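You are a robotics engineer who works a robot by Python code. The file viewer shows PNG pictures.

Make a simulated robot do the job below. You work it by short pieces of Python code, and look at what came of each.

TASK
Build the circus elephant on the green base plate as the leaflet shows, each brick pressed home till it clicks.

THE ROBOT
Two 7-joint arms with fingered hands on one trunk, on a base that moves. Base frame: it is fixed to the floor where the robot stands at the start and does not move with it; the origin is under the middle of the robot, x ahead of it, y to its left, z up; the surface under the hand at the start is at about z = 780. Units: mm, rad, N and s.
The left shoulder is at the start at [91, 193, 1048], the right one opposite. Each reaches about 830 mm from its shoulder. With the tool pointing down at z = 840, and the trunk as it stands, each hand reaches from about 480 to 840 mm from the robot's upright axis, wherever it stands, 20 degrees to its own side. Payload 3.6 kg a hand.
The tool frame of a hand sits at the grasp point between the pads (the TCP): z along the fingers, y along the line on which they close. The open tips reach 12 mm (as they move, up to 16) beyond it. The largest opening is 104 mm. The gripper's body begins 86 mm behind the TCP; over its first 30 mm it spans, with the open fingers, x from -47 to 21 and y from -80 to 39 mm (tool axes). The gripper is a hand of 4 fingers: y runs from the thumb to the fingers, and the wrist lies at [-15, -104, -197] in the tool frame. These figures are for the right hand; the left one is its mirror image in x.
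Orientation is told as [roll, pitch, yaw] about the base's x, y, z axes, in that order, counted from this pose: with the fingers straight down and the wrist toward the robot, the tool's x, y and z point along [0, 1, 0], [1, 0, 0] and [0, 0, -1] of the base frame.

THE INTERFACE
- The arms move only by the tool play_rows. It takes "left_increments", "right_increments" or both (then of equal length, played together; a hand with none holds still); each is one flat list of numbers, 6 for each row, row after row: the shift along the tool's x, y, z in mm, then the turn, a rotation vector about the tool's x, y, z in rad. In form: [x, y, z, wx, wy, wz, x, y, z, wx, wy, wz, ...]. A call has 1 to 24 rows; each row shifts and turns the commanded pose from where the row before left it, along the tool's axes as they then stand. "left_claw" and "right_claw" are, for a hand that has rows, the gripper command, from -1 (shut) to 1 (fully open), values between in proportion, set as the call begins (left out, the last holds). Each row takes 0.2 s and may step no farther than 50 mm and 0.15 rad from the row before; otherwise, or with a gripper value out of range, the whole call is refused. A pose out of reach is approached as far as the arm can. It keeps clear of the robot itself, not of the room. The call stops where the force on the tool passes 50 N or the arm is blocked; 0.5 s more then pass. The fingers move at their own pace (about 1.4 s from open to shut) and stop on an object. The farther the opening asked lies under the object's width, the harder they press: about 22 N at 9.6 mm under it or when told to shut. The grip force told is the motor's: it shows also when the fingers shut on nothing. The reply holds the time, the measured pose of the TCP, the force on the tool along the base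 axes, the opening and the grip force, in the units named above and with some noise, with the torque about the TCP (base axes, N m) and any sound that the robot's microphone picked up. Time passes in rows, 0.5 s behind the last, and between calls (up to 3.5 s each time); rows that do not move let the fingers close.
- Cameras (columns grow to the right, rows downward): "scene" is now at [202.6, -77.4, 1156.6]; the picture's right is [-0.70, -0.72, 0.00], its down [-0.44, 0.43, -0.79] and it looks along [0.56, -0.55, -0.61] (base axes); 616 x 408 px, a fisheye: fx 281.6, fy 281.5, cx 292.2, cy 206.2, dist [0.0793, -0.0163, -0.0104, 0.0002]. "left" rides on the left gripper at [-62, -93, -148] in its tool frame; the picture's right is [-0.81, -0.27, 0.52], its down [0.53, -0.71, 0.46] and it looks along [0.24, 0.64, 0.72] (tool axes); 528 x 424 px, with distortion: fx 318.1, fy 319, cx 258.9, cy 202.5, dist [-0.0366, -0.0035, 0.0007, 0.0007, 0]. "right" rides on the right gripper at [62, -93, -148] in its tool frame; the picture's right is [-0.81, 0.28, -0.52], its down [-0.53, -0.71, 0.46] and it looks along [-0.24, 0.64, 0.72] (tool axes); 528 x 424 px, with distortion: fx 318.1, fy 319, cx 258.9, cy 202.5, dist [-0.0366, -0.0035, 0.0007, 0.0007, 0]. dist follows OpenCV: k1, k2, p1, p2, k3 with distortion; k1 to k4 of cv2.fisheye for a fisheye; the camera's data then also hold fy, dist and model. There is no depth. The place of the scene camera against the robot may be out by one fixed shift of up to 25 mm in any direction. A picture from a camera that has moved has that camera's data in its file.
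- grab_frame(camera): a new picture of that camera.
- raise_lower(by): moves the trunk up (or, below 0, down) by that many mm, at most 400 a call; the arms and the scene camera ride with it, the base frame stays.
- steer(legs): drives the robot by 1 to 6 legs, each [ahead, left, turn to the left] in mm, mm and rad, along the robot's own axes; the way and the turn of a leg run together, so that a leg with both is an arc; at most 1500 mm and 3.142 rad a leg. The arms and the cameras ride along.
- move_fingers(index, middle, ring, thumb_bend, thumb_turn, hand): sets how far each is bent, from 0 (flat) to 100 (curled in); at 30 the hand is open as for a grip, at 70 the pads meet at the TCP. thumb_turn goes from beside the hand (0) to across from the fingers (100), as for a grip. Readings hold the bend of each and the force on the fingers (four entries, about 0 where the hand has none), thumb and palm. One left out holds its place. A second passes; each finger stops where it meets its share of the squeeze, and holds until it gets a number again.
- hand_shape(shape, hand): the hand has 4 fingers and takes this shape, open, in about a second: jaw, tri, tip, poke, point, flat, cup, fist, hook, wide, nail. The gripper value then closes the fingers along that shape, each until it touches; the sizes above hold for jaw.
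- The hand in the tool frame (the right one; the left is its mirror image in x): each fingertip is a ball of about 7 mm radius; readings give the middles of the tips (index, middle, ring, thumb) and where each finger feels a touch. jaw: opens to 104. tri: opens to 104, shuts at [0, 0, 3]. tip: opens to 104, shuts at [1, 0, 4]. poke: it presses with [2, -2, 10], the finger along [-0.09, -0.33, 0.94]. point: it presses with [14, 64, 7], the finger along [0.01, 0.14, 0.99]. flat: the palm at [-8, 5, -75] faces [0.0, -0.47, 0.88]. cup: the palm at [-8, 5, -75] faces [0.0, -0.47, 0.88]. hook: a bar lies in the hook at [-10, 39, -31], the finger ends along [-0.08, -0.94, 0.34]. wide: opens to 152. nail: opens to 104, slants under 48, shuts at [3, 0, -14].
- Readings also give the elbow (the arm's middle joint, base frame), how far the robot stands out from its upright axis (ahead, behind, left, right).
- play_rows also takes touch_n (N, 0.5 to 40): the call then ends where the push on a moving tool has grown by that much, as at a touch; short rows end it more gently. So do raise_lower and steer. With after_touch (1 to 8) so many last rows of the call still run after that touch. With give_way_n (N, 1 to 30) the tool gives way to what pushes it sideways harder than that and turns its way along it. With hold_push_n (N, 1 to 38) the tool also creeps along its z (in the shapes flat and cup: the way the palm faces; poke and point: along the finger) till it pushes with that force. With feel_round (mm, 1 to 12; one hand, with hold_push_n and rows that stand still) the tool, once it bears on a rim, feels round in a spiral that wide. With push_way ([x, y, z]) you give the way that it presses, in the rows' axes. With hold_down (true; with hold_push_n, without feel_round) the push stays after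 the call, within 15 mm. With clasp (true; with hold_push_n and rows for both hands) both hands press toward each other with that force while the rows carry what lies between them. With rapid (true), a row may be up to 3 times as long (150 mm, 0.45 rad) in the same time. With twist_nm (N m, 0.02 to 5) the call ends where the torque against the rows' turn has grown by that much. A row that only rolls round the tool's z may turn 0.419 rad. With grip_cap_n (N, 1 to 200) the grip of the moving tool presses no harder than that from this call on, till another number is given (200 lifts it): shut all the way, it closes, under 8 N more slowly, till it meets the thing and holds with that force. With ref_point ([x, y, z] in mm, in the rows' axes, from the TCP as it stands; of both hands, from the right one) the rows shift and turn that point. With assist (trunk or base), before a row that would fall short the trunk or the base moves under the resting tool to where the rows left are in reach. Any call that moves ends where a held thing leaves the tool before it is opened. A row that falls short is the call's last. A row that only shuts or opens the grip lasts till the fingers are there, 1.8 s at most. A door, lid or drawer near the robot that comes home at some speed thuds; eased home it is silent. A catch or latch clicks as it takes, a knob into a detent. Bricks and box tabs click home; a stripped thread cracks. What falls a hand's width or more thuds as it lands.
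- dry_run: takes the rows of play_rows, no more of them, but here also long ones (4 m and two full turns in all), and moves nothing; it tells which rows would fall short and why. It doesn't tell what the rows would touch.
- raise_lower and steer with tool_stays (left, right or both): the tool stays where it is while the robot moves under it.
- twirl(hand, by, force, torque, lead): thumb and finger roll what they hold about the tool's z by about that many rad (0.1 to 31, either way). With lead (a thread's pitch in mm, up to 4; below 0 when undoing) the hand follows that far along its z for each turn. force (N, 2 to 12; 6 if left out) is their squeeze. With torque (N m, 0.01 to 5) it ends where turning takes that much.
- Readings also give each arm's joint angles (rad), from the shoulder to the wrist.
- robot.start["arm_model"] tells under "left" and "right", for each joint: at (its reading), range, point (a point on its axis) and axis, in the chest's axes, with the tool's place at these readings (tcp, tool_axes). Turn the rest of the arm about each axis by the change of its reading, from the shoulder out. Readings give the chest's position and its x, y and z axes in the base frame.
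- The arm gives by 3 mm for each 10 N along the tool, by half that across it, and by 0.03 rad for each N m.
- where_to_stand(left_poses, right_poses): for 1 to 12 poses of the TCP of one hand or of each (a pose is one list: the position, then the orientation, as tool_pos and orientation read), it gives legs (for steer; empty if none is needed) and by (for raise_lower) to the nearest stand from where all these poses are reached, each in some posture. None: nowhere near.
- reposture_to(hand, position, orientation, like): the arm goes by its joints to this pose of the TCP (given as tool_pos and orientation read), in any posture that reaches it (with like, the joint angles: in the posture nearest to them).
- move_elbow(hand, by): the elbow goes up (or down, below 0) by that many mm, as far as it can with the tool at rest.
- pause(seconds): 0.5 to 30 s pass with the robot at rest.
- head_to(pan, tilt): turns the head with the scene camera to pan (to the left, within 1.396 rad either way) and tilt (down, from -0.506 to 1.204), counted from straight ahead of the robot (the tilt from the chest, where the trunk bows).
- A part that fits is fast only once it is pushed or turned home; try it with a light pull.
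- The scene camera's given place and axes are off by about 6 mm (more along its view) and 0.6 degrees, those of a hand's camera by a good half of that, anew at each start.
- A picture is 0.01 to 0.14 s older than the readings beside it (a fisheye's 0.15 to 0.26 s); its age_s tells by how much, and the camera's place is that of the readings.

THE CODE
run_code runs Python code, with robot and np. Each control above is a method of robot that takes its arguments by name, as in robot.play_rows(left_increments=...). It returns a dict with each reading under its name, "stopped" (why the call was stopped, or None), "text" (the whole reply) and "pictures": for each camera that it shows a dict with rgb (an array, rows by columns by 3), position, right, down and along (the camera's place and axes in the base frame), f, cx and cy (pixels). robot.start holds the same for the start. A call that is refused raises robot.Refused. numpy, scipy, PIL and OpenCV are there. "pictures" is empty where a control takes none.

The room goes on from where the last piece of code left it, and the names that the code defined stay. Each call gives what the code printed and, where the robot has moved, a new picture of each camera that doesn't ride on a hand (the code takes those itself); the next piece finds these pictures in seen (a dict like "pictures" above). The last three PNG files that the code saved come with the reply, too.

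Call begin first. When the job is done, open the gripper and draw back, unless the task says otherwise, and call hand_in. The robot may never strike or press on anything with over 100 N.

Request:
begin()

```text
The code runs in /workdir/runs/start0.
clock: 0.0
left_tool_pos: [480.0, -67.2, 1039.7]
left_orientation: [0.0, -0.001, 0.0]
left_wrist_force: [0.2, -0.4, -1.0]
left_moment: [-0.01, -0.02, 0.01]
left_width: 103.9
left_finger_force: 0.1
left_shape: jaw
left_bend: [30.0, 30.0, 30.0, 30.0, 97.0]
left_finger forces: [0.0, 0.0, 0.0, 0.0, 0.0, 0.0]
left_fingertips: [[-5.5, 57.7, 3.2], [11.2, 59.1, 3.4], [27.5, 60.2, 0.3], [0.4, -59.7, 2.1]]
left_joint angles: [2.361, 0.133, -1.119, 1.791, 1.152, -2.011, 1.454]
left_elbow: [392.8, 209.4, 1113.6]
right_tool_pos: [311.5, -371.9, 1100.1]
right_orientation: [0.0, 0.001, 0.001]
right_wrist_force: [-0.4, -0.4, -0.3]
right_moment: [0.01, 0.0, -0.01]
right_width: 103.6
right_finger_force: 0.0
right_shape: jaw
right_bend: [30.0, 30.0, 30.0, 30.0, 97.0]
right_finger forces: [0.0, 0.0, 0.0, 0.0, 0.0, 0.0]
right_fingertips: [[6.2, 58.5, 2.9], [-10.7, 58.7, 4.6], [-28.1, 58.6, -0.3], [0.2, -59.2, 2.1]]
right_joint angles: [0.539, 1.51, 1.225, 2.154, 1.824, -2.011, 0.588]
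right_elbow: [100.8, -510.0, 1055.7]
trunk travel left (down, up): [-276.0, 260.0]
robot x, y, heading: [-2.4, 3.3, 0.002]
stands out: [556.0, 288.0, 272.0, 570.0]
chest position: [73.8, -0.1, 1059.5]
chest axes: [[0.8148, 0.0, -0.5798], [0.0, 1.0, 0.0], [0.5798, 0.0, 0.8148]]
head pan, tilt: [-0.773, 0.661]
at 0 s; pictures: scene
```

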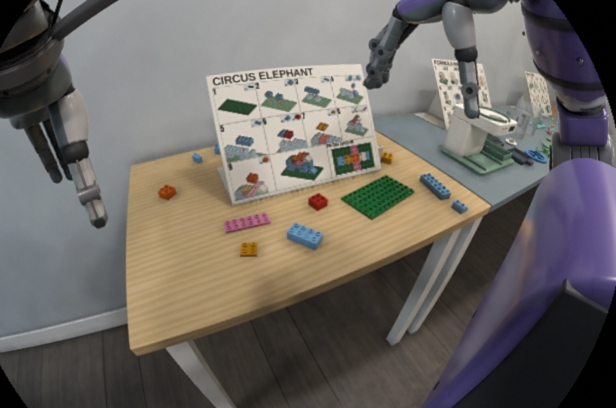

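```python
import cv2, os, json
from PIL import Image
print(os.getcwd())
print(robot.start.keys())
print(robot.start['arm_model'])
p=robot.start['pictures']['scene']
print({k:v for k,v in p.items() if k!='rgb'})
def save(img,name,s=1,crop=None):
    a=img
    if crop is not None:
        a=a[crop[1]:crop[3],crop[0]:crop[2]]
    if s!=1: a=cv2.resize(a,None,fx=s,fy=s,interpolation=cv2.INTER_CUBIC)
    Image.fromarray(a).save(name)
save(p['rgb'],'s.png',3,(100,40,520,300))
l=robot.grab_frame(camera='left'); r=robot.grab_frame(camera='right')
print(l.keys()); print(l['text'])
print({k:v for k,v in l['pictures']['left'].items() if k!='rgb'})
save(l['pictures']['left']['rgb'],'l.png',2); save(r['pictures']['right']['rgb'],'r.png',2)
```

```text
/workdir/runs/start0
dict_keys(['stopped', 'text', 'clock', 'left_tool_pos', 'left_orientation', 'left_wrist_force', 'left_moment', 'left_width', 'left_finger_force', 'left_shape', 'left_bend', 'left_finger forces', 'left_fingertips', 'left_joint angles', 'left_elbow', 'right_tool_pos', 'right_orientation', 'right_wrist_force', 'right_moment', 'right_width', 'right_finger_force', 'right_shape', 'right_bend', 'right_finger forces', 'right_fingertips', 'right_joint angles', 'right_elbow', 'trunk travel left (down, up)', 'robot x, y, heading', 'stands out', 'chest position', 'chest axes', 'head pan, tilt', 'pictures', 'arm_model'])
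{'left': {'at': [2.36108, 0.13317, -1.11823, 1.79071, 1.15104, -2.0101, 1.45334], 'range': [[-1.15192, 2.96706], [-0.40143, 2.56563], [-2.56563, 2.56563], [0.03491, 2.51327], [-2.86234, 2.86234], [-2.00713, 2.00713], [-3.00197, 3.00197]], 'point': [[20.0, 124.6, 0.0], [20.0, 192.6, 0.0], [85.3, 205.0, 65.9], [231.0, 208.0, 231.2], [215.0, 123.3, 274.9], [141.9, -52.7, 319.8], [194.3, -52.7, 303.2]], 'axis': [[0.0, -1.0, 0.0], [-0.7105, 0.0, 0.7037], [-0.6974, -0.1327, -0.7042], [0.6798, -0.4335, -0.5916], [0.3734, 0.8988, -0.2295], [-0.2994, -0.1175, -0.9469], [-0.9535, -0.0001, 0.3015]], 'slides': [False, False, False, False, False, False, False], 'tcp': [341.4, -67.7, 219.7], 'tool_axes': [[-0.0001, 1.0, -0.0002], [0.8146, 0.0002, 0.58], [0.58, 0.0, -0.8146]]}, 'right': {'at': [0.54, 1.51006, 1.22574, 2.15409, 1.82317, -2.0101, 0.588], 'range': [[-1.15192, 2.96706], [-0.40143, 2.56563], [-2.56563, 2.56563], [0.03491, 2.51327], [-2.86234, 2.86234], [-2.00713, 2.00713], [-3.00197, 3.00197]], 'point': [[20.0, -124.6, 0.0], [20.0, -192.6, 0.0], [22.9, -286.0, -4.9], [24.1, -505.7, 12.3], [5.4, -484.6, 104.8], [-29.5, -386.3, 270.5], [22.9, -386.3, 253.9]], 'axis': [[0.0, -1.0, 0.0], [-0.8577, 0.0, -0.5142], [0.0312, -0.9982, -0.0521], [-0.9807, -0.0205, -0.1943], [-0.1781, 0.5021, 0.8463], [0.1674, -0.832, 0.5289], [0.9534, -0.0001, -0.3018]], 'slides': [False, False, False, False, False, False, False], 'tcp': [169.9, -371.3, 170.3], 'tool_axes': [[0.0, 1.0, -0.0001], [0.8148, 0.0001, 0.5798], [0.5798, -0.0001, -0.8148]]}}
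{'position': array([ 202.6,  -77.4, 1156.6]), 'right': array([-0.6987, -0.7154,  0.    ]), 'down': array([-0.4396,  0.4293, -0.789 ]), 'along': array([ 0.5644, -0.5513, -0.6144]), 'f': 281.6, 'cx': 292.2, 'cy': 206.2, 'fy': 281.5, 'dist': array([ 0.0793, -0.0163, -0.0104,  0.0002]), 'model': 'fisheye', 'age_s': 0.214}
dict_keys(['stopped', 'text', 'taken', 'pictures'])
taken
{'position': array([ 386.5, -129.7, 1186.9]), 'right': array([-0.2748, -0.81  , -0.5181]), 'down': array([-0.7125,  0.5333, -0.4558]), 'along': array([ 0.6455,  0.2438, -0.7238]), 'f': 318.1, 'cx': 258.9, 'cy': 202.5, 'fy': 319.0, 'dist': array([-0.0366, -0.0035,  0.0007,  0.0007,  0.    ]), 'model': 'radial', 'age_s': 0.03}
at 0 s; pictures: s.png, l.png, r.png
```

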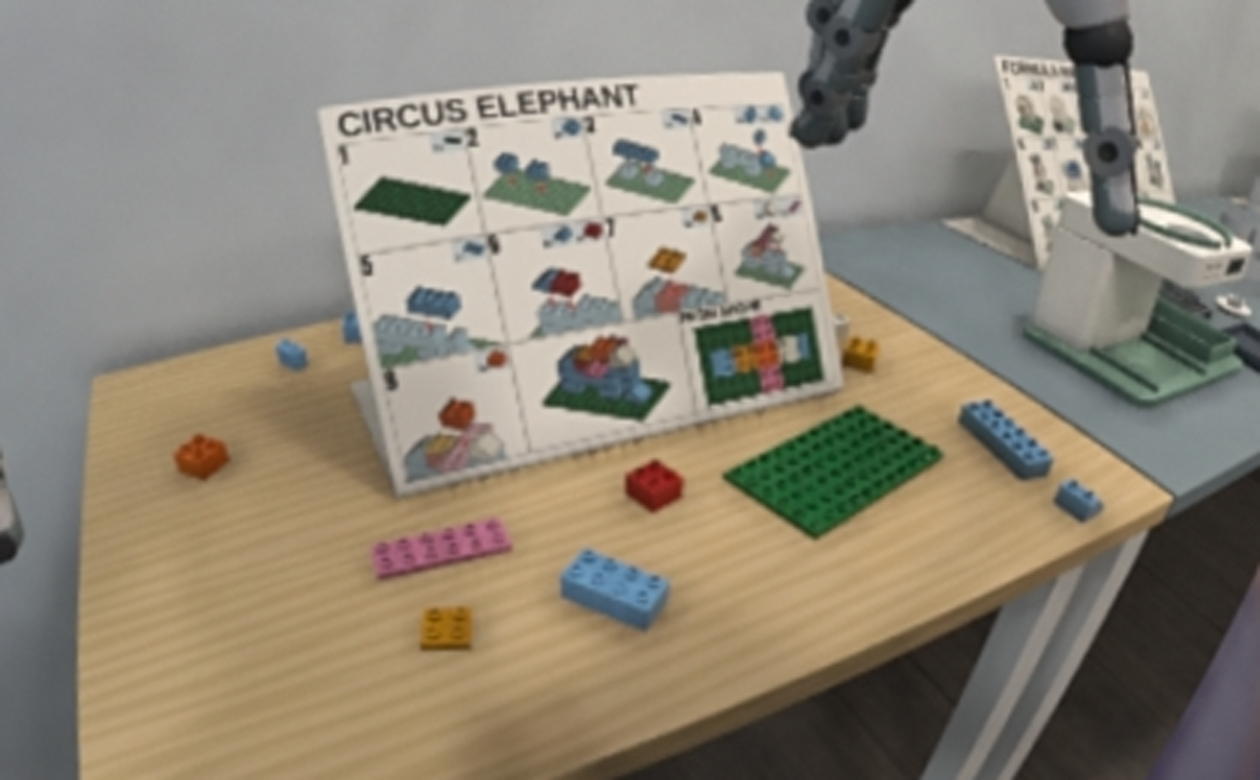

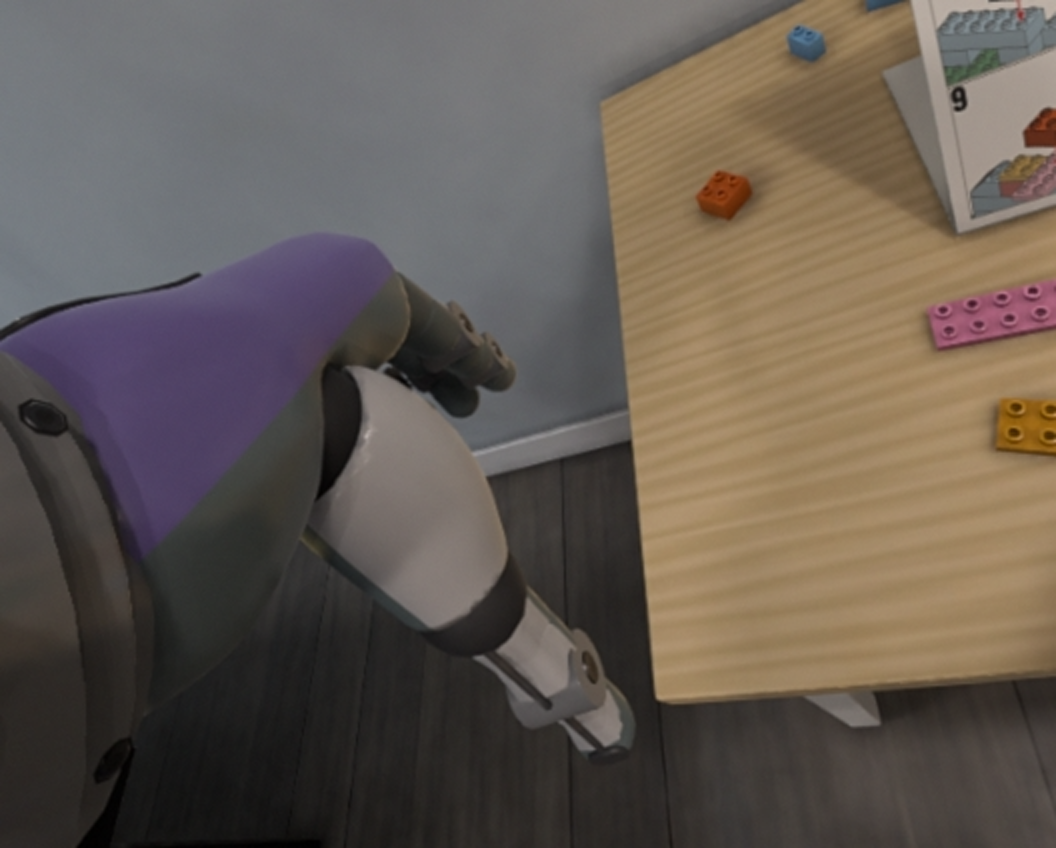

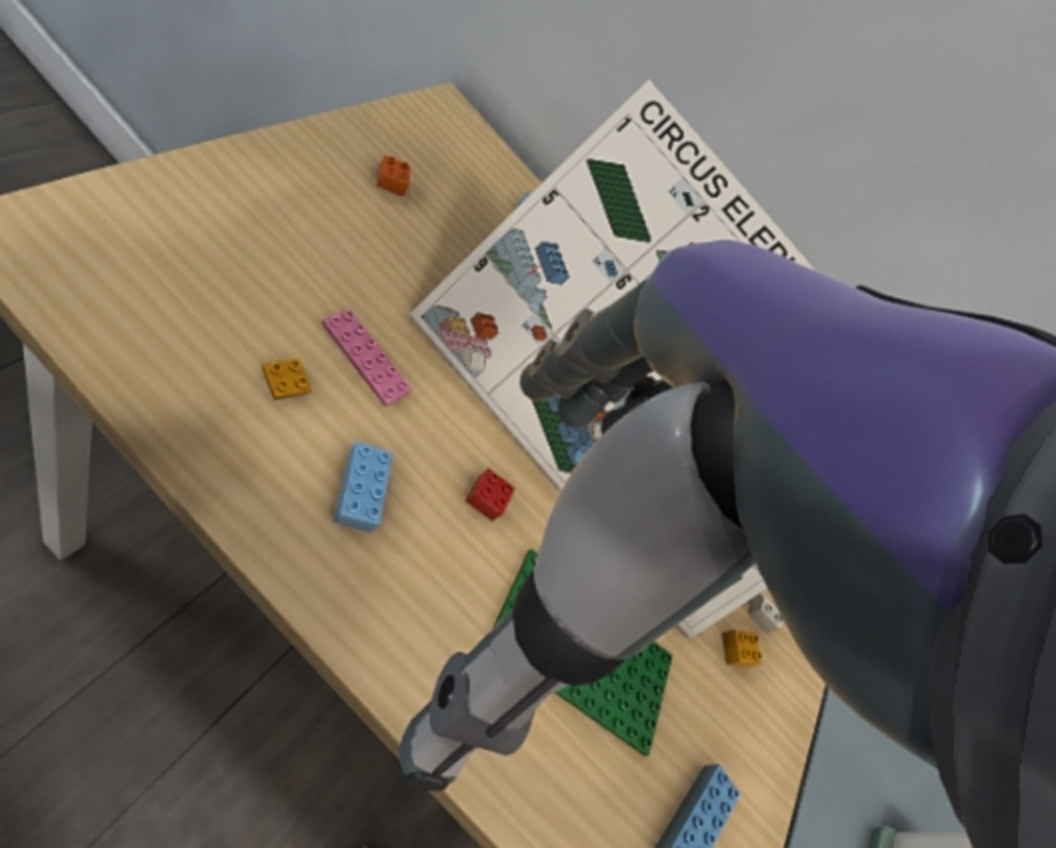

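```python
from scipy.spatial.transform import Rotation as Rot
def rays(pic,uv):
    uv=np.array(uv,float).reshape(-1,1,2)
    K=np.array([[pic['f'],0,pic['cx']],[0,pic.get('fy',pic['f']),pic['cy']],[0,0,1]])
    if pic['model']=='fisheye': n=cv2.fisheye.undistortPoints(uv,K,np.array(pic['dist'],float))
    else: n=cv2.undistortPoints(uv,K,np.array(pic['dist'],float))
    n=n.reshape(-1,2)
    d=n[:,:1]*pic['right']+n[:,1:]*pic['down']+pic['along']
    return d/np.linalg.norm(d,axis=1,keepdims=True)
def onz(pic,uv,z):
    d=rays(pic,uv); t=(z-pic['position'][2])/d[:,2]
    return pic['position']+d*t[:,None]
def proj(pic,P):
    P=np.array(P,float).reshape(-1,3)-pic['position']
    c=np.stack([P@pic['right'],P@pic['down'],P@pic['along']],1).reshape(-1,1,3)
    K=np.array([[pic['f'],0,pic['cx']],[0,pic.get('fy',pic['f']),pic['cy']],[0,0,1]])
    if pic['model']=='fisheye': uv,_=cv2.fisheye.projectPoints(c,np.zeros(3),np.zeros(3),K,np.array(pic['dist'],float))
    else: uv,_=cv2.projectPoints(c,np.zeros(3),np.zeros(3),K,np.array(pic['dist'],float))
    return uv.reshape(-1,2)
def tri(obs):
    A=np.zeros((3,3));b=np.zeros(3);L=[]
    for pic,uv in obs:
        d=rays(pic,[uv])[0];M=np.eye(3)-np.outer(d,d);A+=M;b+=M@pic['position'];L.append((M,pic['position']))
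    X=np.linalg.solve(A,b)
    return X,[round(float(np.linalg.norm(M@(X-p))),1) for M,p in L]
np.set_printoptions(precision=2,suppress=True,linewidth=150)
S0=p;L0=l['pictures']['left'];R0=r['pictures']['right']
print('table corner far-left',tri([(S0,(131,166)),(L0,(301,51)),(R0,(226,42))]))
print('table corner near-left',tri([(S0,(134,349)),(L0,(329,349))]))
print('orange',tri([(S0,(167.5,190)),(L0,(362,93)),(R0,(197,83))]))
print('yellow plate',tri([(S0,(248.5,248.5)),(R0,(143,189))]))
print('leaflet TL',tri([(S0,(206.5,76)),(R0,(325,40))]))
print('leaflet BL',tri([(S0,(232.5,205)),(R0,(206,159)),(L0,(479,116))]))
for n,uv in dict(nl=(134,349),nr=(490,206),fl=(131,166),fr=(377,131),BL=(232.5,205),BR=(381,170),g1=(341,198),g2=(386,175),g3=(414,191),g4=(372,218),red=(318,203),b24=(305,238),pink=(247,222),b26=(435,187),b12=(460,207),y22=(387,159),b12b=(197,159)).items():
    print(n,onz(S0,[uv],780)[0])
def topview(pic,z,x0,x1,y0,y1,s=2):
    # image: up = +x, left = +y
    xs=np.arange(x1,x0,-1/s); ys=np.arange(y1,y0,-1/s)
    X,Y=np.meshgrid(xs,ys,indexing='ij')
    P=np.stack([X,Y,np.full_like(X,z)],-1).reshape(-1,3)
    uv=proj(pic,P).reshape(X.shape+(2,)).astype(np.float32)
    return cv2.remap(pic['rgb'],uv[...,0],uv[...,1],cv2.INTER_CUBIC)
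save(topview(S0,780,100,1100,-1100,0,1),'t.png')
```

```text
table corner far-left (array([1080.64, -214.37,  762.72]), [6.4, 5.3, 3.9])
table corner near-left (array([490.9 ,  -4.88, 749.71]), [4.6, 4.6])
orange (array([ 805.96, -234.64,  795.31]), [9.7, 6.4, 6.3])
yellow plate (array([ 518.04, -270.02,  778.09]), [2.0, 2.0])
leaflet TL (array([ 802.12, -387.35, 1033.68]), [5.6, 5.6])
leaflet BL (array([ 666.78, -334.92,  765.27]), [3.6, 2.4, 3.9])
nl [467.38 -14.36 780.  ]
nr [ 202.09 -771.24  780.  ]
fl [1027.37 -206.36  780.  ]
fr [ 648.85 -932.76  780.  ]
BL [ 644.01 -323.78  780.  ]
BR [ 494.8  -698.44  780.  ]
g1 [ 492.59 -516.19  780.  ]
g2 [ 471.61 -685.7   780.  ]
g3 [ 382.12 -673.2   780.  ]
g4 [ 402.08 -507.35  780.  ]
red [ 516.9  -464.24  780.  ]
b24 [ 460.85 -363.79  780.  ]
pink [ 575.49 -312.47  780.  ]
b26 [ 348.93 -735.1   780.  ]
b12 [ 265.88 -700.29  780.  ]
y22 [ 515.8  -768.83  780.  ]
b12b [ 902.11 -373.39  780.  ]
at 0 s; pictures: t.png
```

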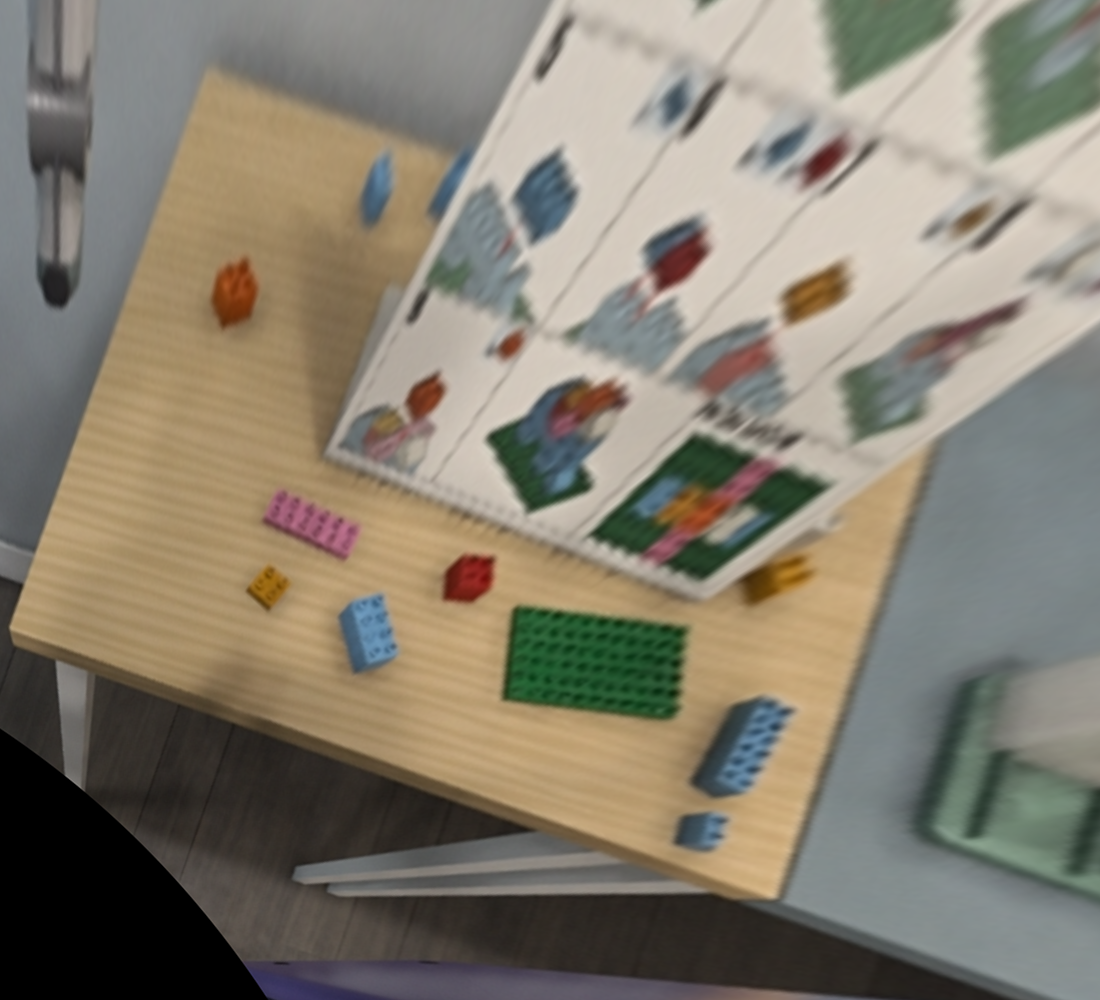

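```python
ims=[]
for pan,tilt in [(-1.39,0.7),(0,0.5),(1.39,0.6),(-0.773,0.2)]:
    r=robot.head_to(pan=pan,tilt=tilt)
    pic=robot.grab_frame(camera='scene')['pictures']['scene']; ims.append(pic['rgb'])
print(r['text'])
save(np.vstack([np.hstack(ims[:2]),np.hstack(ims[2:])]),'a.png')
```

```text
clock: 7.7
left_tool_pos: [480.0, -67.2, 1039.7]
left_orientation: [0.0, -0.001, 0.0]
left_wrist_force: [0.2, -0.6, 0.0]
left_moment: [0.0, 0.01, -0.01]
left_width: 103.9
left_finger_force: 0.2
left_shape: jaw
left_bend: [30.0, 30.0, 30.0, 30.0, 97.0]
left_finger forces: [0.0, 0.1, 0.0, 0.0, 0.1, 0.0]
left_fingertips: [[-5.5, 57.7, 3.2], [11.2, 59.1, 3.4], [27.5, 60.2, 0.3], [0.4, -59.7, 2.1]]
left_joint angles: [2.361, 0.133, -1.119, 1.791, 1.152, -2.011, 1.454]
left_elbow: [392.8, 209.4, 1113.6]
right_tool_pos: [311.5, -371.9, 1100.1]
right_orientation: [0.0, 0.001, 0.001]
right_wrist_force: [-0.5, 0.2, -0.1]
right_moment: [0.01, -0.02, 0.02]
right_width: 103.6
right_finger_force: 0.1
right_shape: jaw
right_bend: [30.0, 30.0, 30.0, 30.0, 97.0]
right_finger forces: [0.0, 0.0, 0.0, 0.0, 0.0, 0.1]
right_fingertips: [[6.2, 58.5, 2.9], [-10.7, 58.7, 4.6], [-28.1, 58.6, -0.3], [0.2, -59.2, 2.1]]
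right_joint angles: [0.539, 1.51, 1.225, 2.154, 1.824, -2.011, 0.588]
right_elbow: [100.8, -510.0, 1055.7]
trunk travel left (down, up): [-276.0, 260.0]
robot x, y, heading: [-2.4, 3.3, 0.002]
stands out: [556.0, 288.0, 272.0, 570.0]
chest position: [73.8, -0.1, 1059.5]
chest axes: [[0.8148, 0.0, -0.5798], [0.0, 1.0, 0.0], [0.5798, 0.0, 0.8148]]
head pan, tilt: [-0.773, 0.199]
at 8 s; pictures: scene, a.png
```

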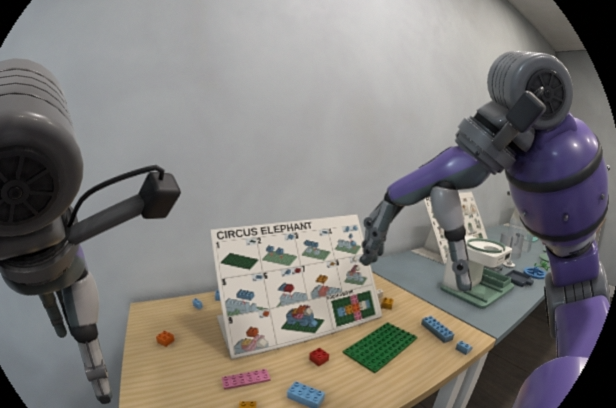

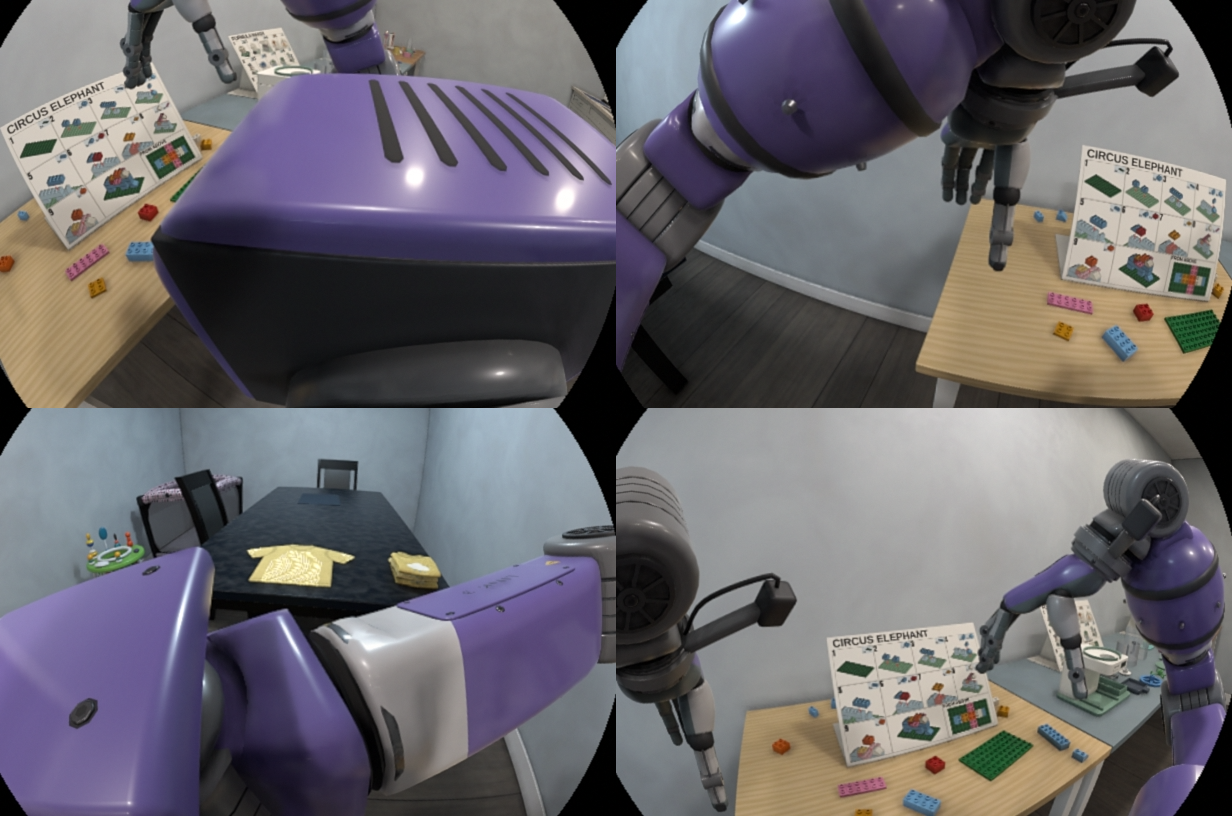

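```python
RREF=np.array([[0,1,0],[1,0,0],[0,0,-1.]]).T
def o2R(o): return Rot.from_euler('xyz',o).as_matrix()@RREF
def R2o(R): return Rot.from_matrix(R@RREF.T).as_euler('xyz')
ST={'last':r}
def upd(r):
    if 'right_tool_pos' in r: ST['last']=r
    return r
def pose(h,r=None):
    r=r or ST['last']
    return np.array(r[h+'_tool_pos'],float),o2R(r[h+'_orientation'])
def mkrows(p0,R0,p1,R1,step=40,rstep=0.12,n=None):
    rv=Rot.from_matrix(R0.T@R1).as_rotvec()
    if n is None: n=max(1,int(np.ceil(max(np.linalg.norm(p1-p0)/step,np.linalg.norm(rv)/rstep))))
    rows=[];R=R0
    for i in range(n):
        rows.append(list(R.T@((p1-p0)/n))+list(rv/n))
        R=R@Rot.from_rotvec(rv/n).as_matrix()
    return rows
def flat(rows): return [float(x) for r_ in rows for x in r_]
def brief(h,r=None):
    r=r or ST['last']
    print(h,'t',r['clock'],'pos',r[h+'_tool_pos'],'o',r[h+'_orientation'],'F',r[h+'_wrist_force'],'M',r[h+'_moment'],'w',r[h+'_width'],'g',r[h+'_finger_force'],'stopped',r['stopped'],[ (k,r[k]) for k in r if 'sound' in k or 'heard' in k])
def play(h,rows,claw=None,**kw):
    a={h+'_increments':flat(rows)}
    if claw is not None: a[h+'_claw']=float(claw)
    return upd(robot.play_rows(**a,**kw))
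def move(h,p1=None,R1=None,claw=None,step=40,rstep=0.12,quiet=False,**kw):
    p0,R0=pose(h)
    p1=p0 if p1 is None else np.array(p1,float); R1=R0 if R1 is None else R1
    rows=mkrows(p0,R0,p1,R1,step,rstep)
    for i in range(0,len(rows),24):
        r=play(h,rows[i:i+24],claw,**kw)
        if r['stopped']: break
    if not quiet: brief(h)
    return r
def dry(h,p1,R1):
    p0,R0=pose(h)
    rows=mkrows(p0,R0,np.array(p1,float),R1,step=1e4,rstep=10,n=6)
    r=robot.dry_run(**{h+'_increments':flat(rows)})
    print(r['text']); return r
def grab(c): return robot.grab_frame(camera=c)['pictures'][c]
TH=-0.337
nT=np.array([np.cos(TH),np.sin(TH),0]); lT=np.array([-np.sin(TH),np.cos(TH),0]); NL=np.array([467,-14,0.])
def T(d,l,z=0): return NL+d*nT+l*lT+np.array([0,0,z])
def toT(P): P=np.array(P)-NL; return np.array([P@nT,P@lT,P[2]])
def drive_to(x,y,th,**kw):
    X,Y,H=ST['last']['robot x, y, heading']
    d=np.array([x-X,y-Y]); c,s=np.cos(H),np.sin(H)
    a=c*d[0]+s*d[1]; b=-s*d[0]+c*d[1]
    legs=[]
    if np.hypot(a,b)>2: legs.append([float(a),float(b),0.])
    if abs(th-H)>0.005: legs.append([0.,0.,float(th-H)])
    r=upd(robot.steer(legs=legs,**kw)); print(r['robot x, y, heading'],r['stopped']); return r
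P=T(-480,-400)
print(P)
r=drive_to(P[0],P[1],TH)
r=upd(robot.head_to(pan=0,tilt=0.45))
print(r['text'])
```

```text
[-118.26 -232.78    0.  ]
[-118.1, -234.2, -0.34] None
clock: 12.8
left_tool_pos: [313.4, -455.4, 1039.4]
left_orientation: [0.002, 0.001, -0.337]
left_wrist_force: [-0.5, 0.2, -0.1]
left_moment: [0.0, 0.01, 0.0]
left_width: 103.9
left_finger_force: 0.1
left_shape: jaw
left_bend: [30.0, 30.0, 30.0, 30.0, 97.0]
left_finger forces: [0.0, 0.0, 0.1, 0.0, 0.1, 0.0]
left_fingertips: [[-5.5, 57.7, 3.2], [11.2, 59.1, 3.4], [27.5, 60.2, 0.3], [0.4, -59.7, 2.1]]
left_joint angles: [2.361, 0.133, -1.119, 1.791, 1.152, -2.011, 1.454]
left_elbow: [324.8, -165.2, 1116.5]
right_tool_pos: [54.8, -687.7, 1099.2]
right_orientation: [0.0, 0.0, -0.337]
right_wrist_force: [-0.7, -0.1, -0.4]
right_moment: [-0.01, -0.01, -0.01]
right_width: 103.4
right_finger_force: 0.1
right_shape: jaw
right_bend: [30.0, 30.0, 30.0, 30.0, 97.0]
right_finger forces: [0.0, 0.1, 0.0, 0.1, 0.0, 0.0]
right_fingertips: [[6.2, 58.5, 2.9], [-10.7, 58.7, 4.6], [-28.1, 58.6, -0.3], [0.2, -59.2, 2.1]]
right_joint angles: [0.539, 1.51, 1.225, 2.154, 1.824, -2.011, 0.588]
right_elbow: [-186.1, -744.2, 1055.8]
trunk travel left (down, up): [-276.0, 260.0]
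robot x, y, heading: [-118.1, -234.2, -0.34]
stands out: [556.0, 288.0, 272.0, 570.0]
chest position: [-46.6, -258.7, 1059.8]
chest axes: [[0.7691, -0.2689, -0.5798], [0.33, 0.944, 0.0], [0.5473, -0.1913, 0.8148]]
head pan, tilt: [0.0, 0.45]
at 13 s; pictures: scene
```

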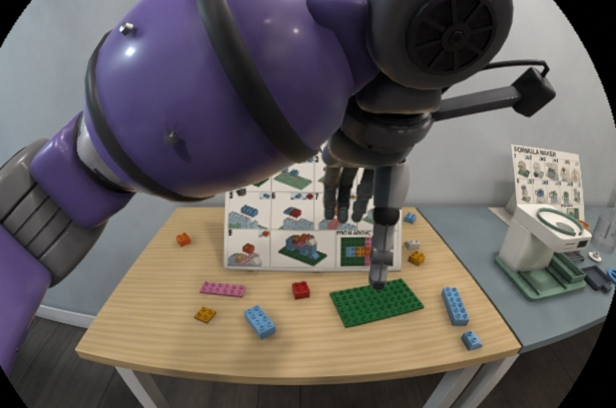

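```python
dry('left',T(-20,-60,1020),o2R([0,0,TH]))
r=move('left',T(-20,-60,1020),o2R([0,0,TH]))
print(r['left_joint angles'],r['left_elbow'])
S1=grab('scene')
save(S1['rgb'],'a.png',3,(150,90,530,380))
```

```text
every row is in reach
left fingertips at the last pose, as now bent (base frame): [[481.0, -90.0, 1018.0], [488.0, -74.0, 1017.0], [494.0, -58.0, 1021.0], [373.0, -45.0, 1019.0]]
left t 15.5 pos [427.3, -65.1, 1020.7] o [0.002, 0.001, -0.337] F [0.6, 0.2, 0.5] M [-0.01, -0.02, 0.0] w 103.9 g 0.1 stopped None []
[2.377, 1.452, -1.15, 2.087, 1.508, -1.564, 0.623] [193.9, 187.6, 1071.5]
at 16 s; pictures: scene, a.png
```

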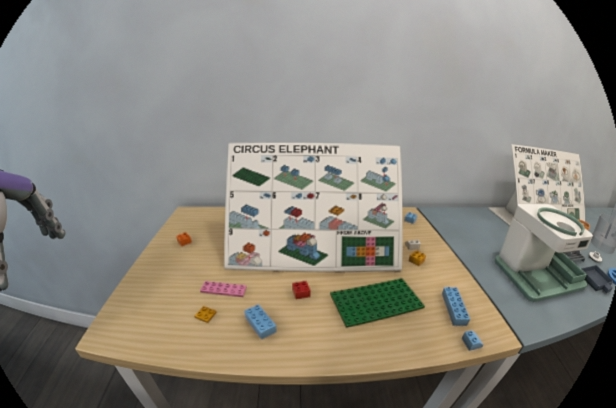

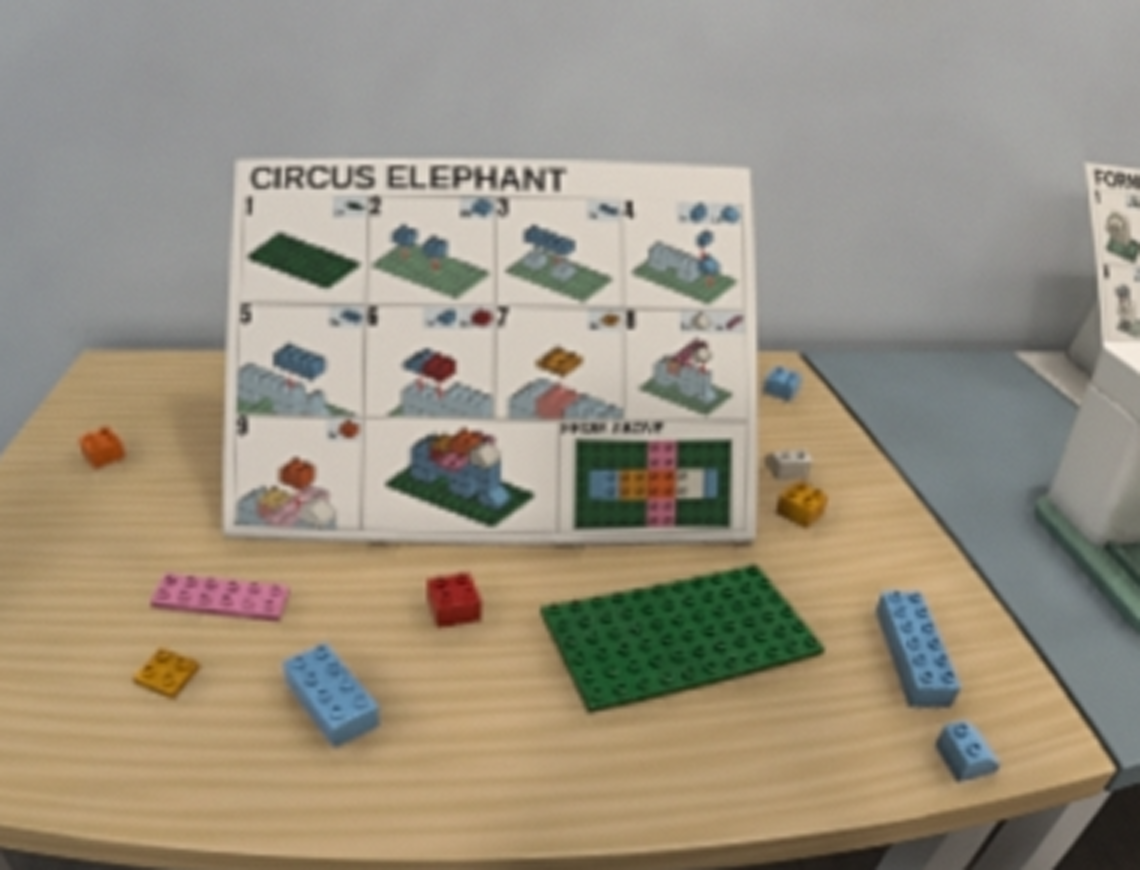

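```python
def c1(x,y): return (150+x/3,90+y/3)
def c0(x,y): return (100+x/3,40+y/3)
TLp=tri([(S0,c0(320,108)),(S1,c1(236,159)),(R0,(325,40))]);TRp=tri([(S0,c0(783,72)),(S1,c1(751,168))])
BLp=tri([(S0,c0(397,494)),(S1,c1(223,534)),(R0,(206,159))]);BRp=tri([(S0,c0(843,390)),(S1,c1(756,542)),(R0,(345,318))])
for q in (TLp,TRp,BLp,BRp): print(toT(q[0]),q[1])
print(toT(onz(S1,[c1(223,534)],780)[0]),toT(onz(S1,[c1(756,542)],780)[0]))
for uv in [(77,351),(521,350),(178,208),(417,208)]: print(toT(onz(S1,[uv],780)[0]))
print(tri([(S0,(134,349)),(S1,(77,351))]),tri([(S0,(490,206)),(S1,(521,349))]))
```

```text
[ 443.36 -241.99 1030.27] [3.8, 4.6, 8.0]
[ 432.81 -669.93 1025.07] [0.6, 0.6]
[ 293.15 -236.33  762.86] [1.4, 2.8, 3.2]
[ 289.12 -670.82  752.43] [2.2, 2.2, 3.5]
[ 267.24 -244.59  780.  ] [ 252.11 -652.04  780.  ]
[ -3.05 -15.41 780.  ]
[  -8.2  -815.94  780.  ]
[578.12 -15.5  780.  ]
[ 578.66 -822.75  780.  ]
(array([482.13, -10.06, 755.97]), [1.8, 1.8]) (array([ 199.33, -817.86,  752.78]), [3.2, 3.2])
at 16 s; pictures: none, as the robot has not moved
```

```python
CAM={'right':dict(p=np.array([62,-93,-148.]),right=np.array([-0.81,0.28,-0.52]),down=np.array([-0.53,-0.71,0.46]),along=np.array([-0.24,0.64,0.72])),
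     'left':dict(p=np.array([-62,-93,-148.]),right=np.array([-0.81,-0.27,0.52]),down=np.array([0.53,-0.71,0.46]),along=np.array([0.24,0.64,0.72]))}
def lookpose(h,P,R,uv,dist):
    c=CAM[h]; d=c['along']+(uv[0]-258.9)/318.1*c['right']+(uv[1]-202.5)/319*c['down']; d/=np.linalg.norm(d)
    return np.array(P)-R@(c['p']+d*dist)
LB=T(290,-237,762);LU=T(440,-237,1028)-LB;LR=T(290,-671,762)-LB
Ln=np.cross(LR,LU);Ln/=np.linalg.norm(Ln); print(Ln)
def clear(p,R):
    C=np.array([[x,y,z] for x in(-47,28) for y in (-52,41) for z in (-129,-12)])
    W=p+C@R.T
    return ((W-LB)@Ln).min(),W[:,2].min()
r=upd(robot.hand_shape(shape='fist',hand='right'))
R=o2R([0,-0.5,TH])
for a,b in [(0.75,0.75),(0.5,0.5),(0.25,0.25)]:
    pp=lookpose('right',LB+a*LR+b*LU,R,(160,170),260)
    print(toT(pp),clear(pp,R)); dry('right',pp,R)
```

```text
[-0.82  0.29  0.49]
[ 318.98 -640.88  983.89] (np.float64(72.24004987664422), np.float64(969.4873229404454))
every row is in reach
right fingertips at the last pose, as now bent (base frame): [[528.0, -707.0, 1032.0], [522.0, -722.0, 1030.0], [513.0, -735.0, 1030.0], [572.0, -706.0, 1013.0]]
[ 281.48 -532.38  917.39] (np.float64(72.24004987664422), np.float64(902.9873229404454))
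every row is in reach
right fingertips at the last pose, as now bent (base frame): [[528.0, -592.0, 965.0], [523.0, -607.0, 964.0], [513.0, -620.0, 964.0], [572.0, -591.0, 947.0]]
[ 243.98 -423.88  850.89] (np.float64(72.24004987664422), np.float64(836.4873229404454))
right hand would fall short: row 6 (row 6: joint 2 at its end (1 is at the shoulder); short by 70.0 mm and 0.052 rad; another posture of the arm reaches the last pose; with assist the robot looks for a place from which the rows are in reach)
right fingertips at the last pose, as now bent (base frame): [[529.0, -478.0, 899.0], [523.0, -493.0, 897.0], [514.0, -506.0, 897.0], [573.0, -476.0, 880.0]]
at 17 s; pictures: scene
```

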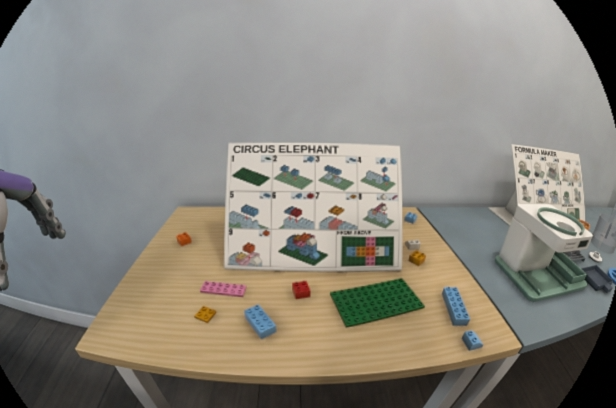

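```python
def rect(pic,a0,a1,b0,b1,s=3):
    A=np.arange(a0,a1,1/s/434); B=np.arange(b1,b0,-1/s/305)
    BB,AA=np.meshgrid(B,A,indexing='ij')
    P=LB+AA.reshape(-1,1)*LR+BB.reshape(-1,1)*LU
    uv=proj(pic,P).reshape(AA.shape+(2,)).astype(np.float32)
    return cv2.remap(pic['rgb'],uv[...,0],uv[...,1],cv2.INTER_CUBIC)
pp=lookpose('right',LB+0.75*LR+0.72*LU,R,(160,170),260)
move('right',pp,R,touch_n=None) if False else move('right',pp,R)
A1=grab('right')
save(A1['rgb'],'a.png',2); save(rect(A1,0.2,1.05,0.2,1.05,3),'b.png')
```

```text
right t 20.2 pos [551.8, -721.2, 977.1] o [0.001, -0.497, -0.334] F [0.4, 0.1, -0.2] M [0.01, -0.03, 0.0] w 0.0 g 0.1 stopped None []
at 20 s; pictures: scene, a.png, b.png
```

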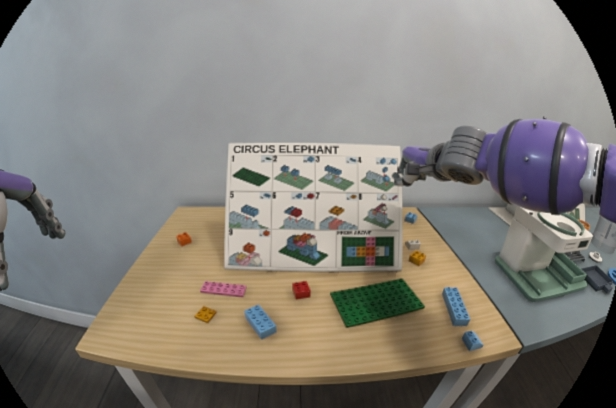

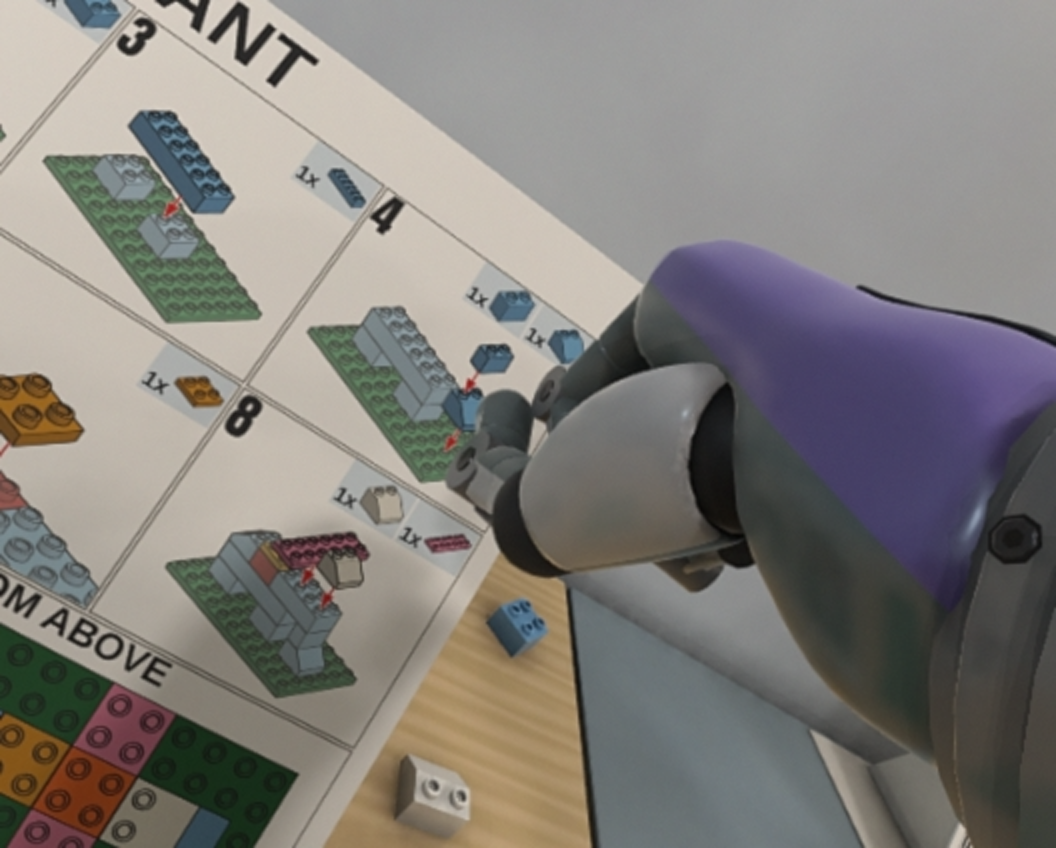

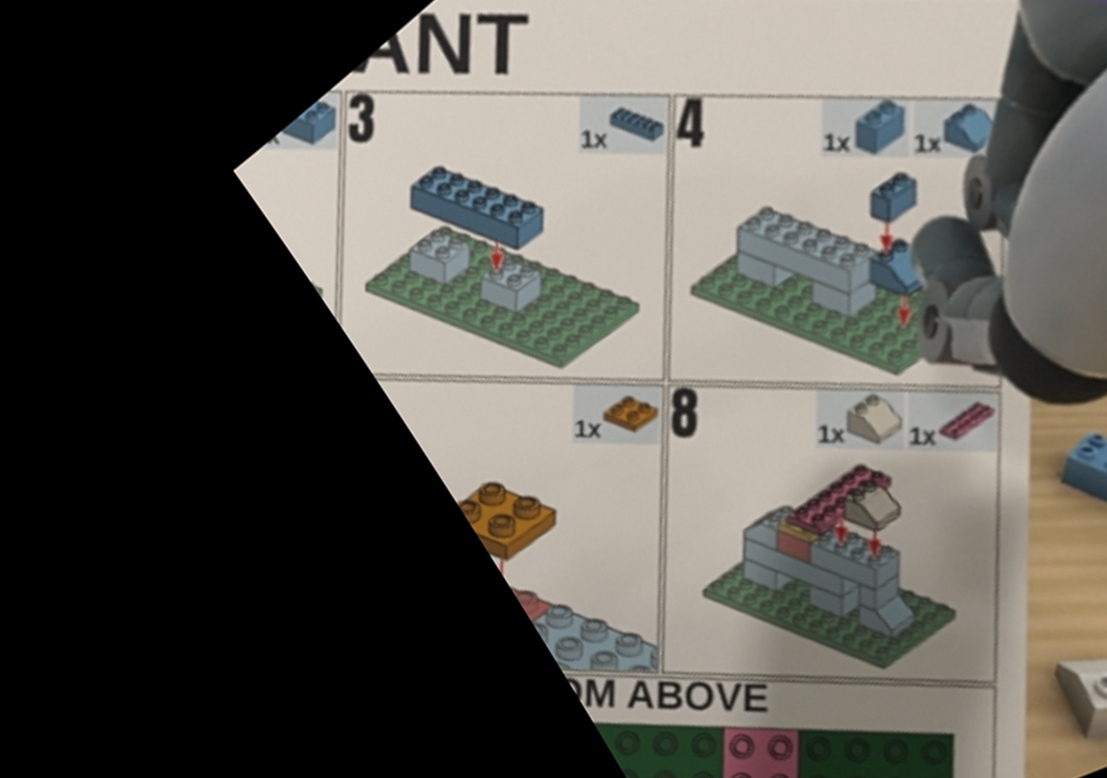

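```python
LP={}
def shot(h,name,a,b,uv=(150,170),dist=235,R=R,span=(0.16,0.2),s=5):
    pp=lookpose(h,LB+a*LR+b*LU,R,uv,dist); c=clear(pp,R)
    assert c[0]>35 and c[1]>840,c
    r=move(h,pp,R,quiet=True)
    if r['stopped']: print(r['stopped'])
    pic=grab(h); LP[name]=pic
    return rect(pic,a-span[0],a+span[0],b-span[1],b+span[1],s)
i4=shot('right','4',0.86,0.73)
i8=shot('right','8',0.86,0.43)
i3=shot('right','3',0.62,0.73)
i7=shot('right','7',0.62,0.43)
save(np.hstack([i3,i4]),'a.png');save(np.hstack([i7,i8]),'b.png')
it=shot('right','top',0.8,0.15,uv=(150,290),dist=235,span=(0.22,0.17))
save(it,'c.png')
```

```text
at 27 s; pictures: scene, a.png, b.png, c.png
```

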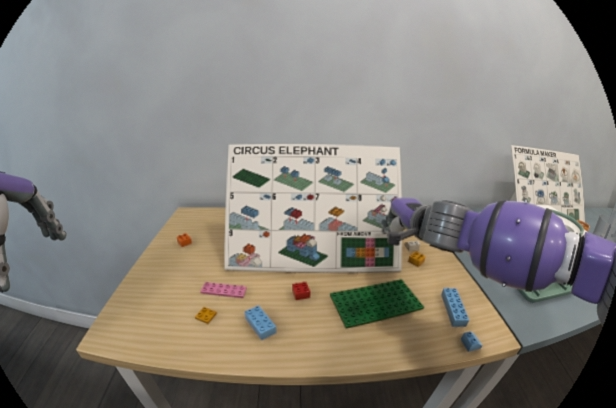

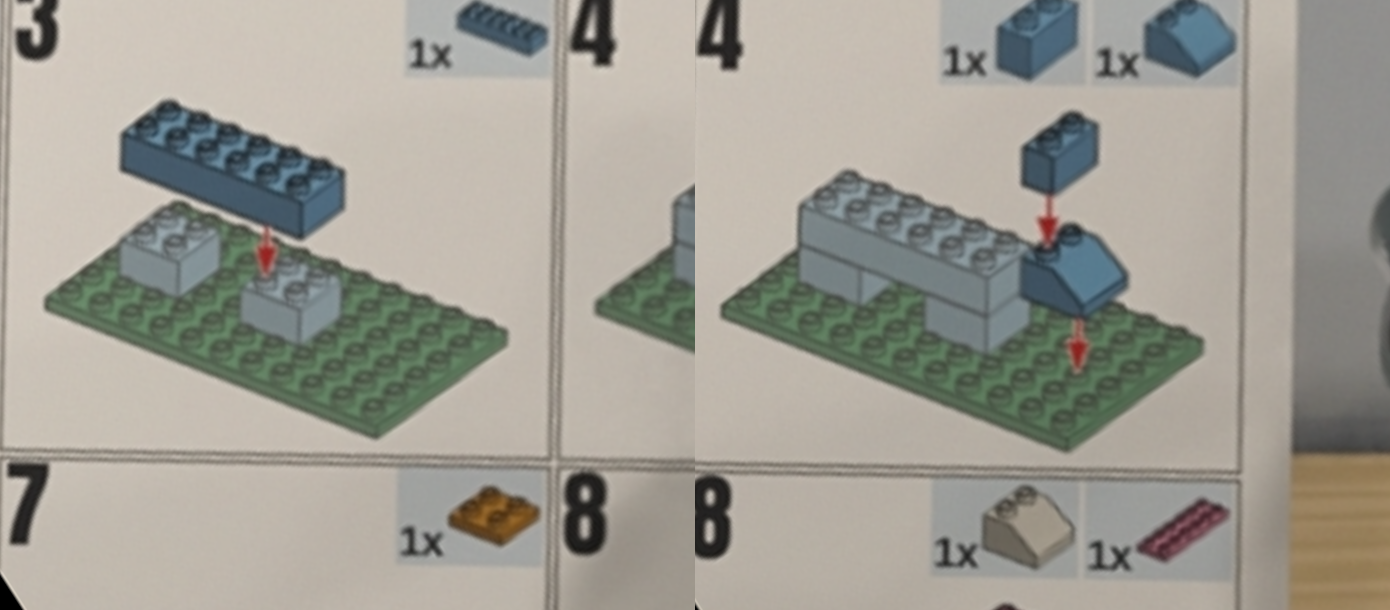

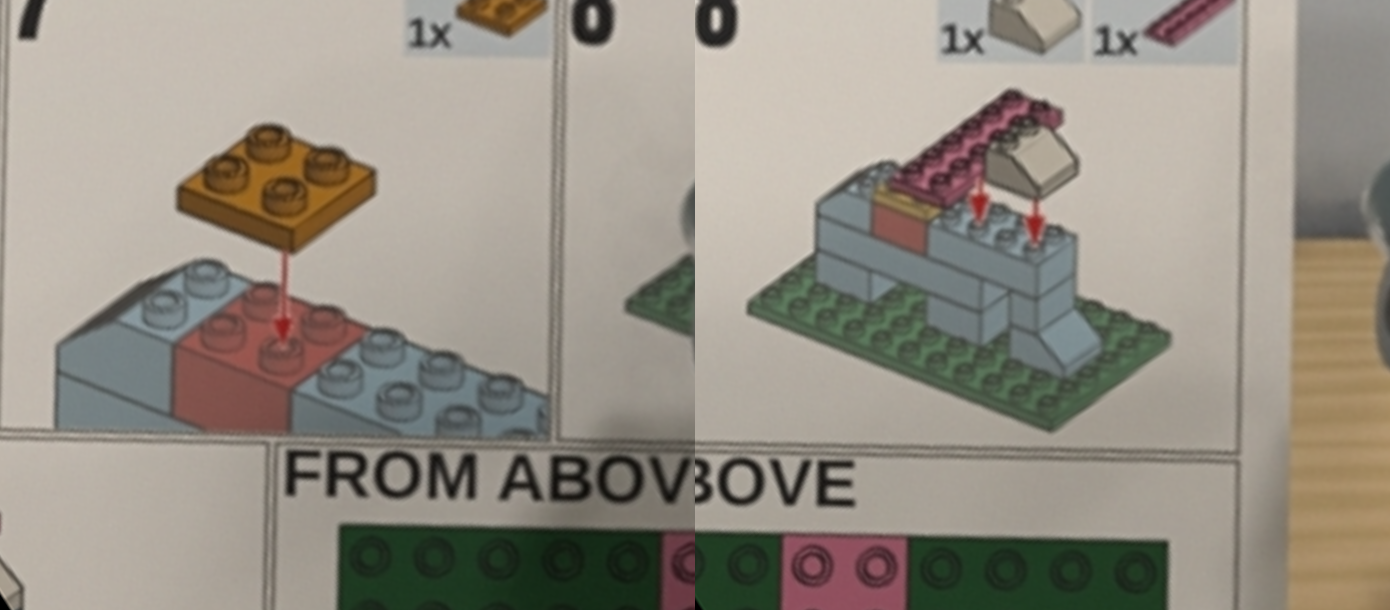

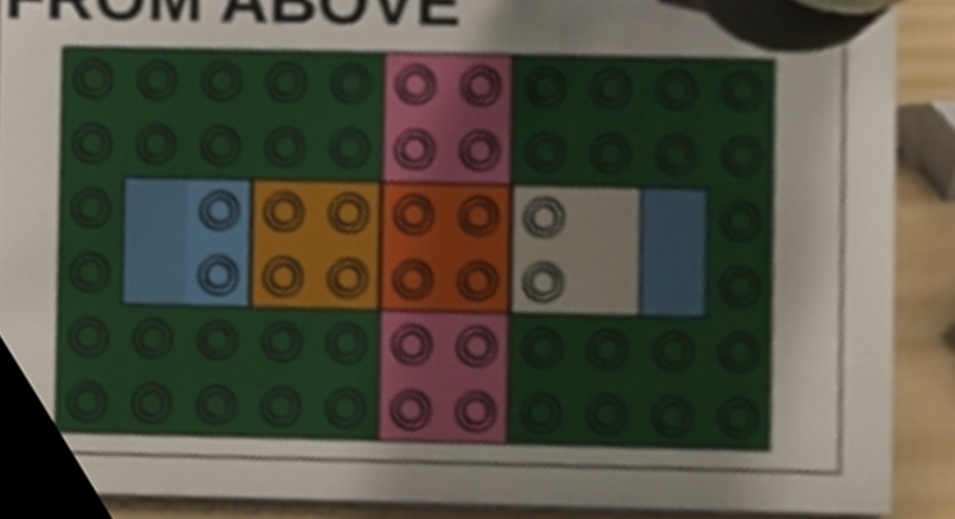

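```python
move('right',T(100,-720,1000),R)
r=upd(robot.hand_shape(shape='fist',hand='left'))
def clear(p,R):
    C=np.array([[x,y,z] for x in(-47,47) for y in (-52,41) for z in (-129,-12)])
    W=p+C@R.T
    return ((W-LB)@Ln).min(),W[:,2].min()
uvL=(368,170)
i2=shot('left','2',0.38,0.76,uv=uvL)
i6=shot('left','6',0.38,0.46,uv=uvL)
i5=shot('left','5',0.14,0.46,uv=uvL)
i1=shot('left','1',0.14,0.76,uv=uvL)
save(np.hstack([i1,i2]),'a.png');save(np.hstack([i5,i6]),'b.png')
i9=shot('left','9',0.14,0.18,uv=(368,290))
iF=shot('left','F',0.42,0.18,uv=(368,290),span=(0.2,0.2))
save(np.hstack([i9,iF]),'c.png')
```

```text
right t 28.4 pos [323.6, -727.6, 997.3] o [0.008, -0.507, -0.335] F [-0.3, -0.1, -0.5] M [0.02, 0.04, -0.03] w 0.0 g 0.0 stopped None []
at 38 s; pictures: scene, a.png, b.png, c.png
```

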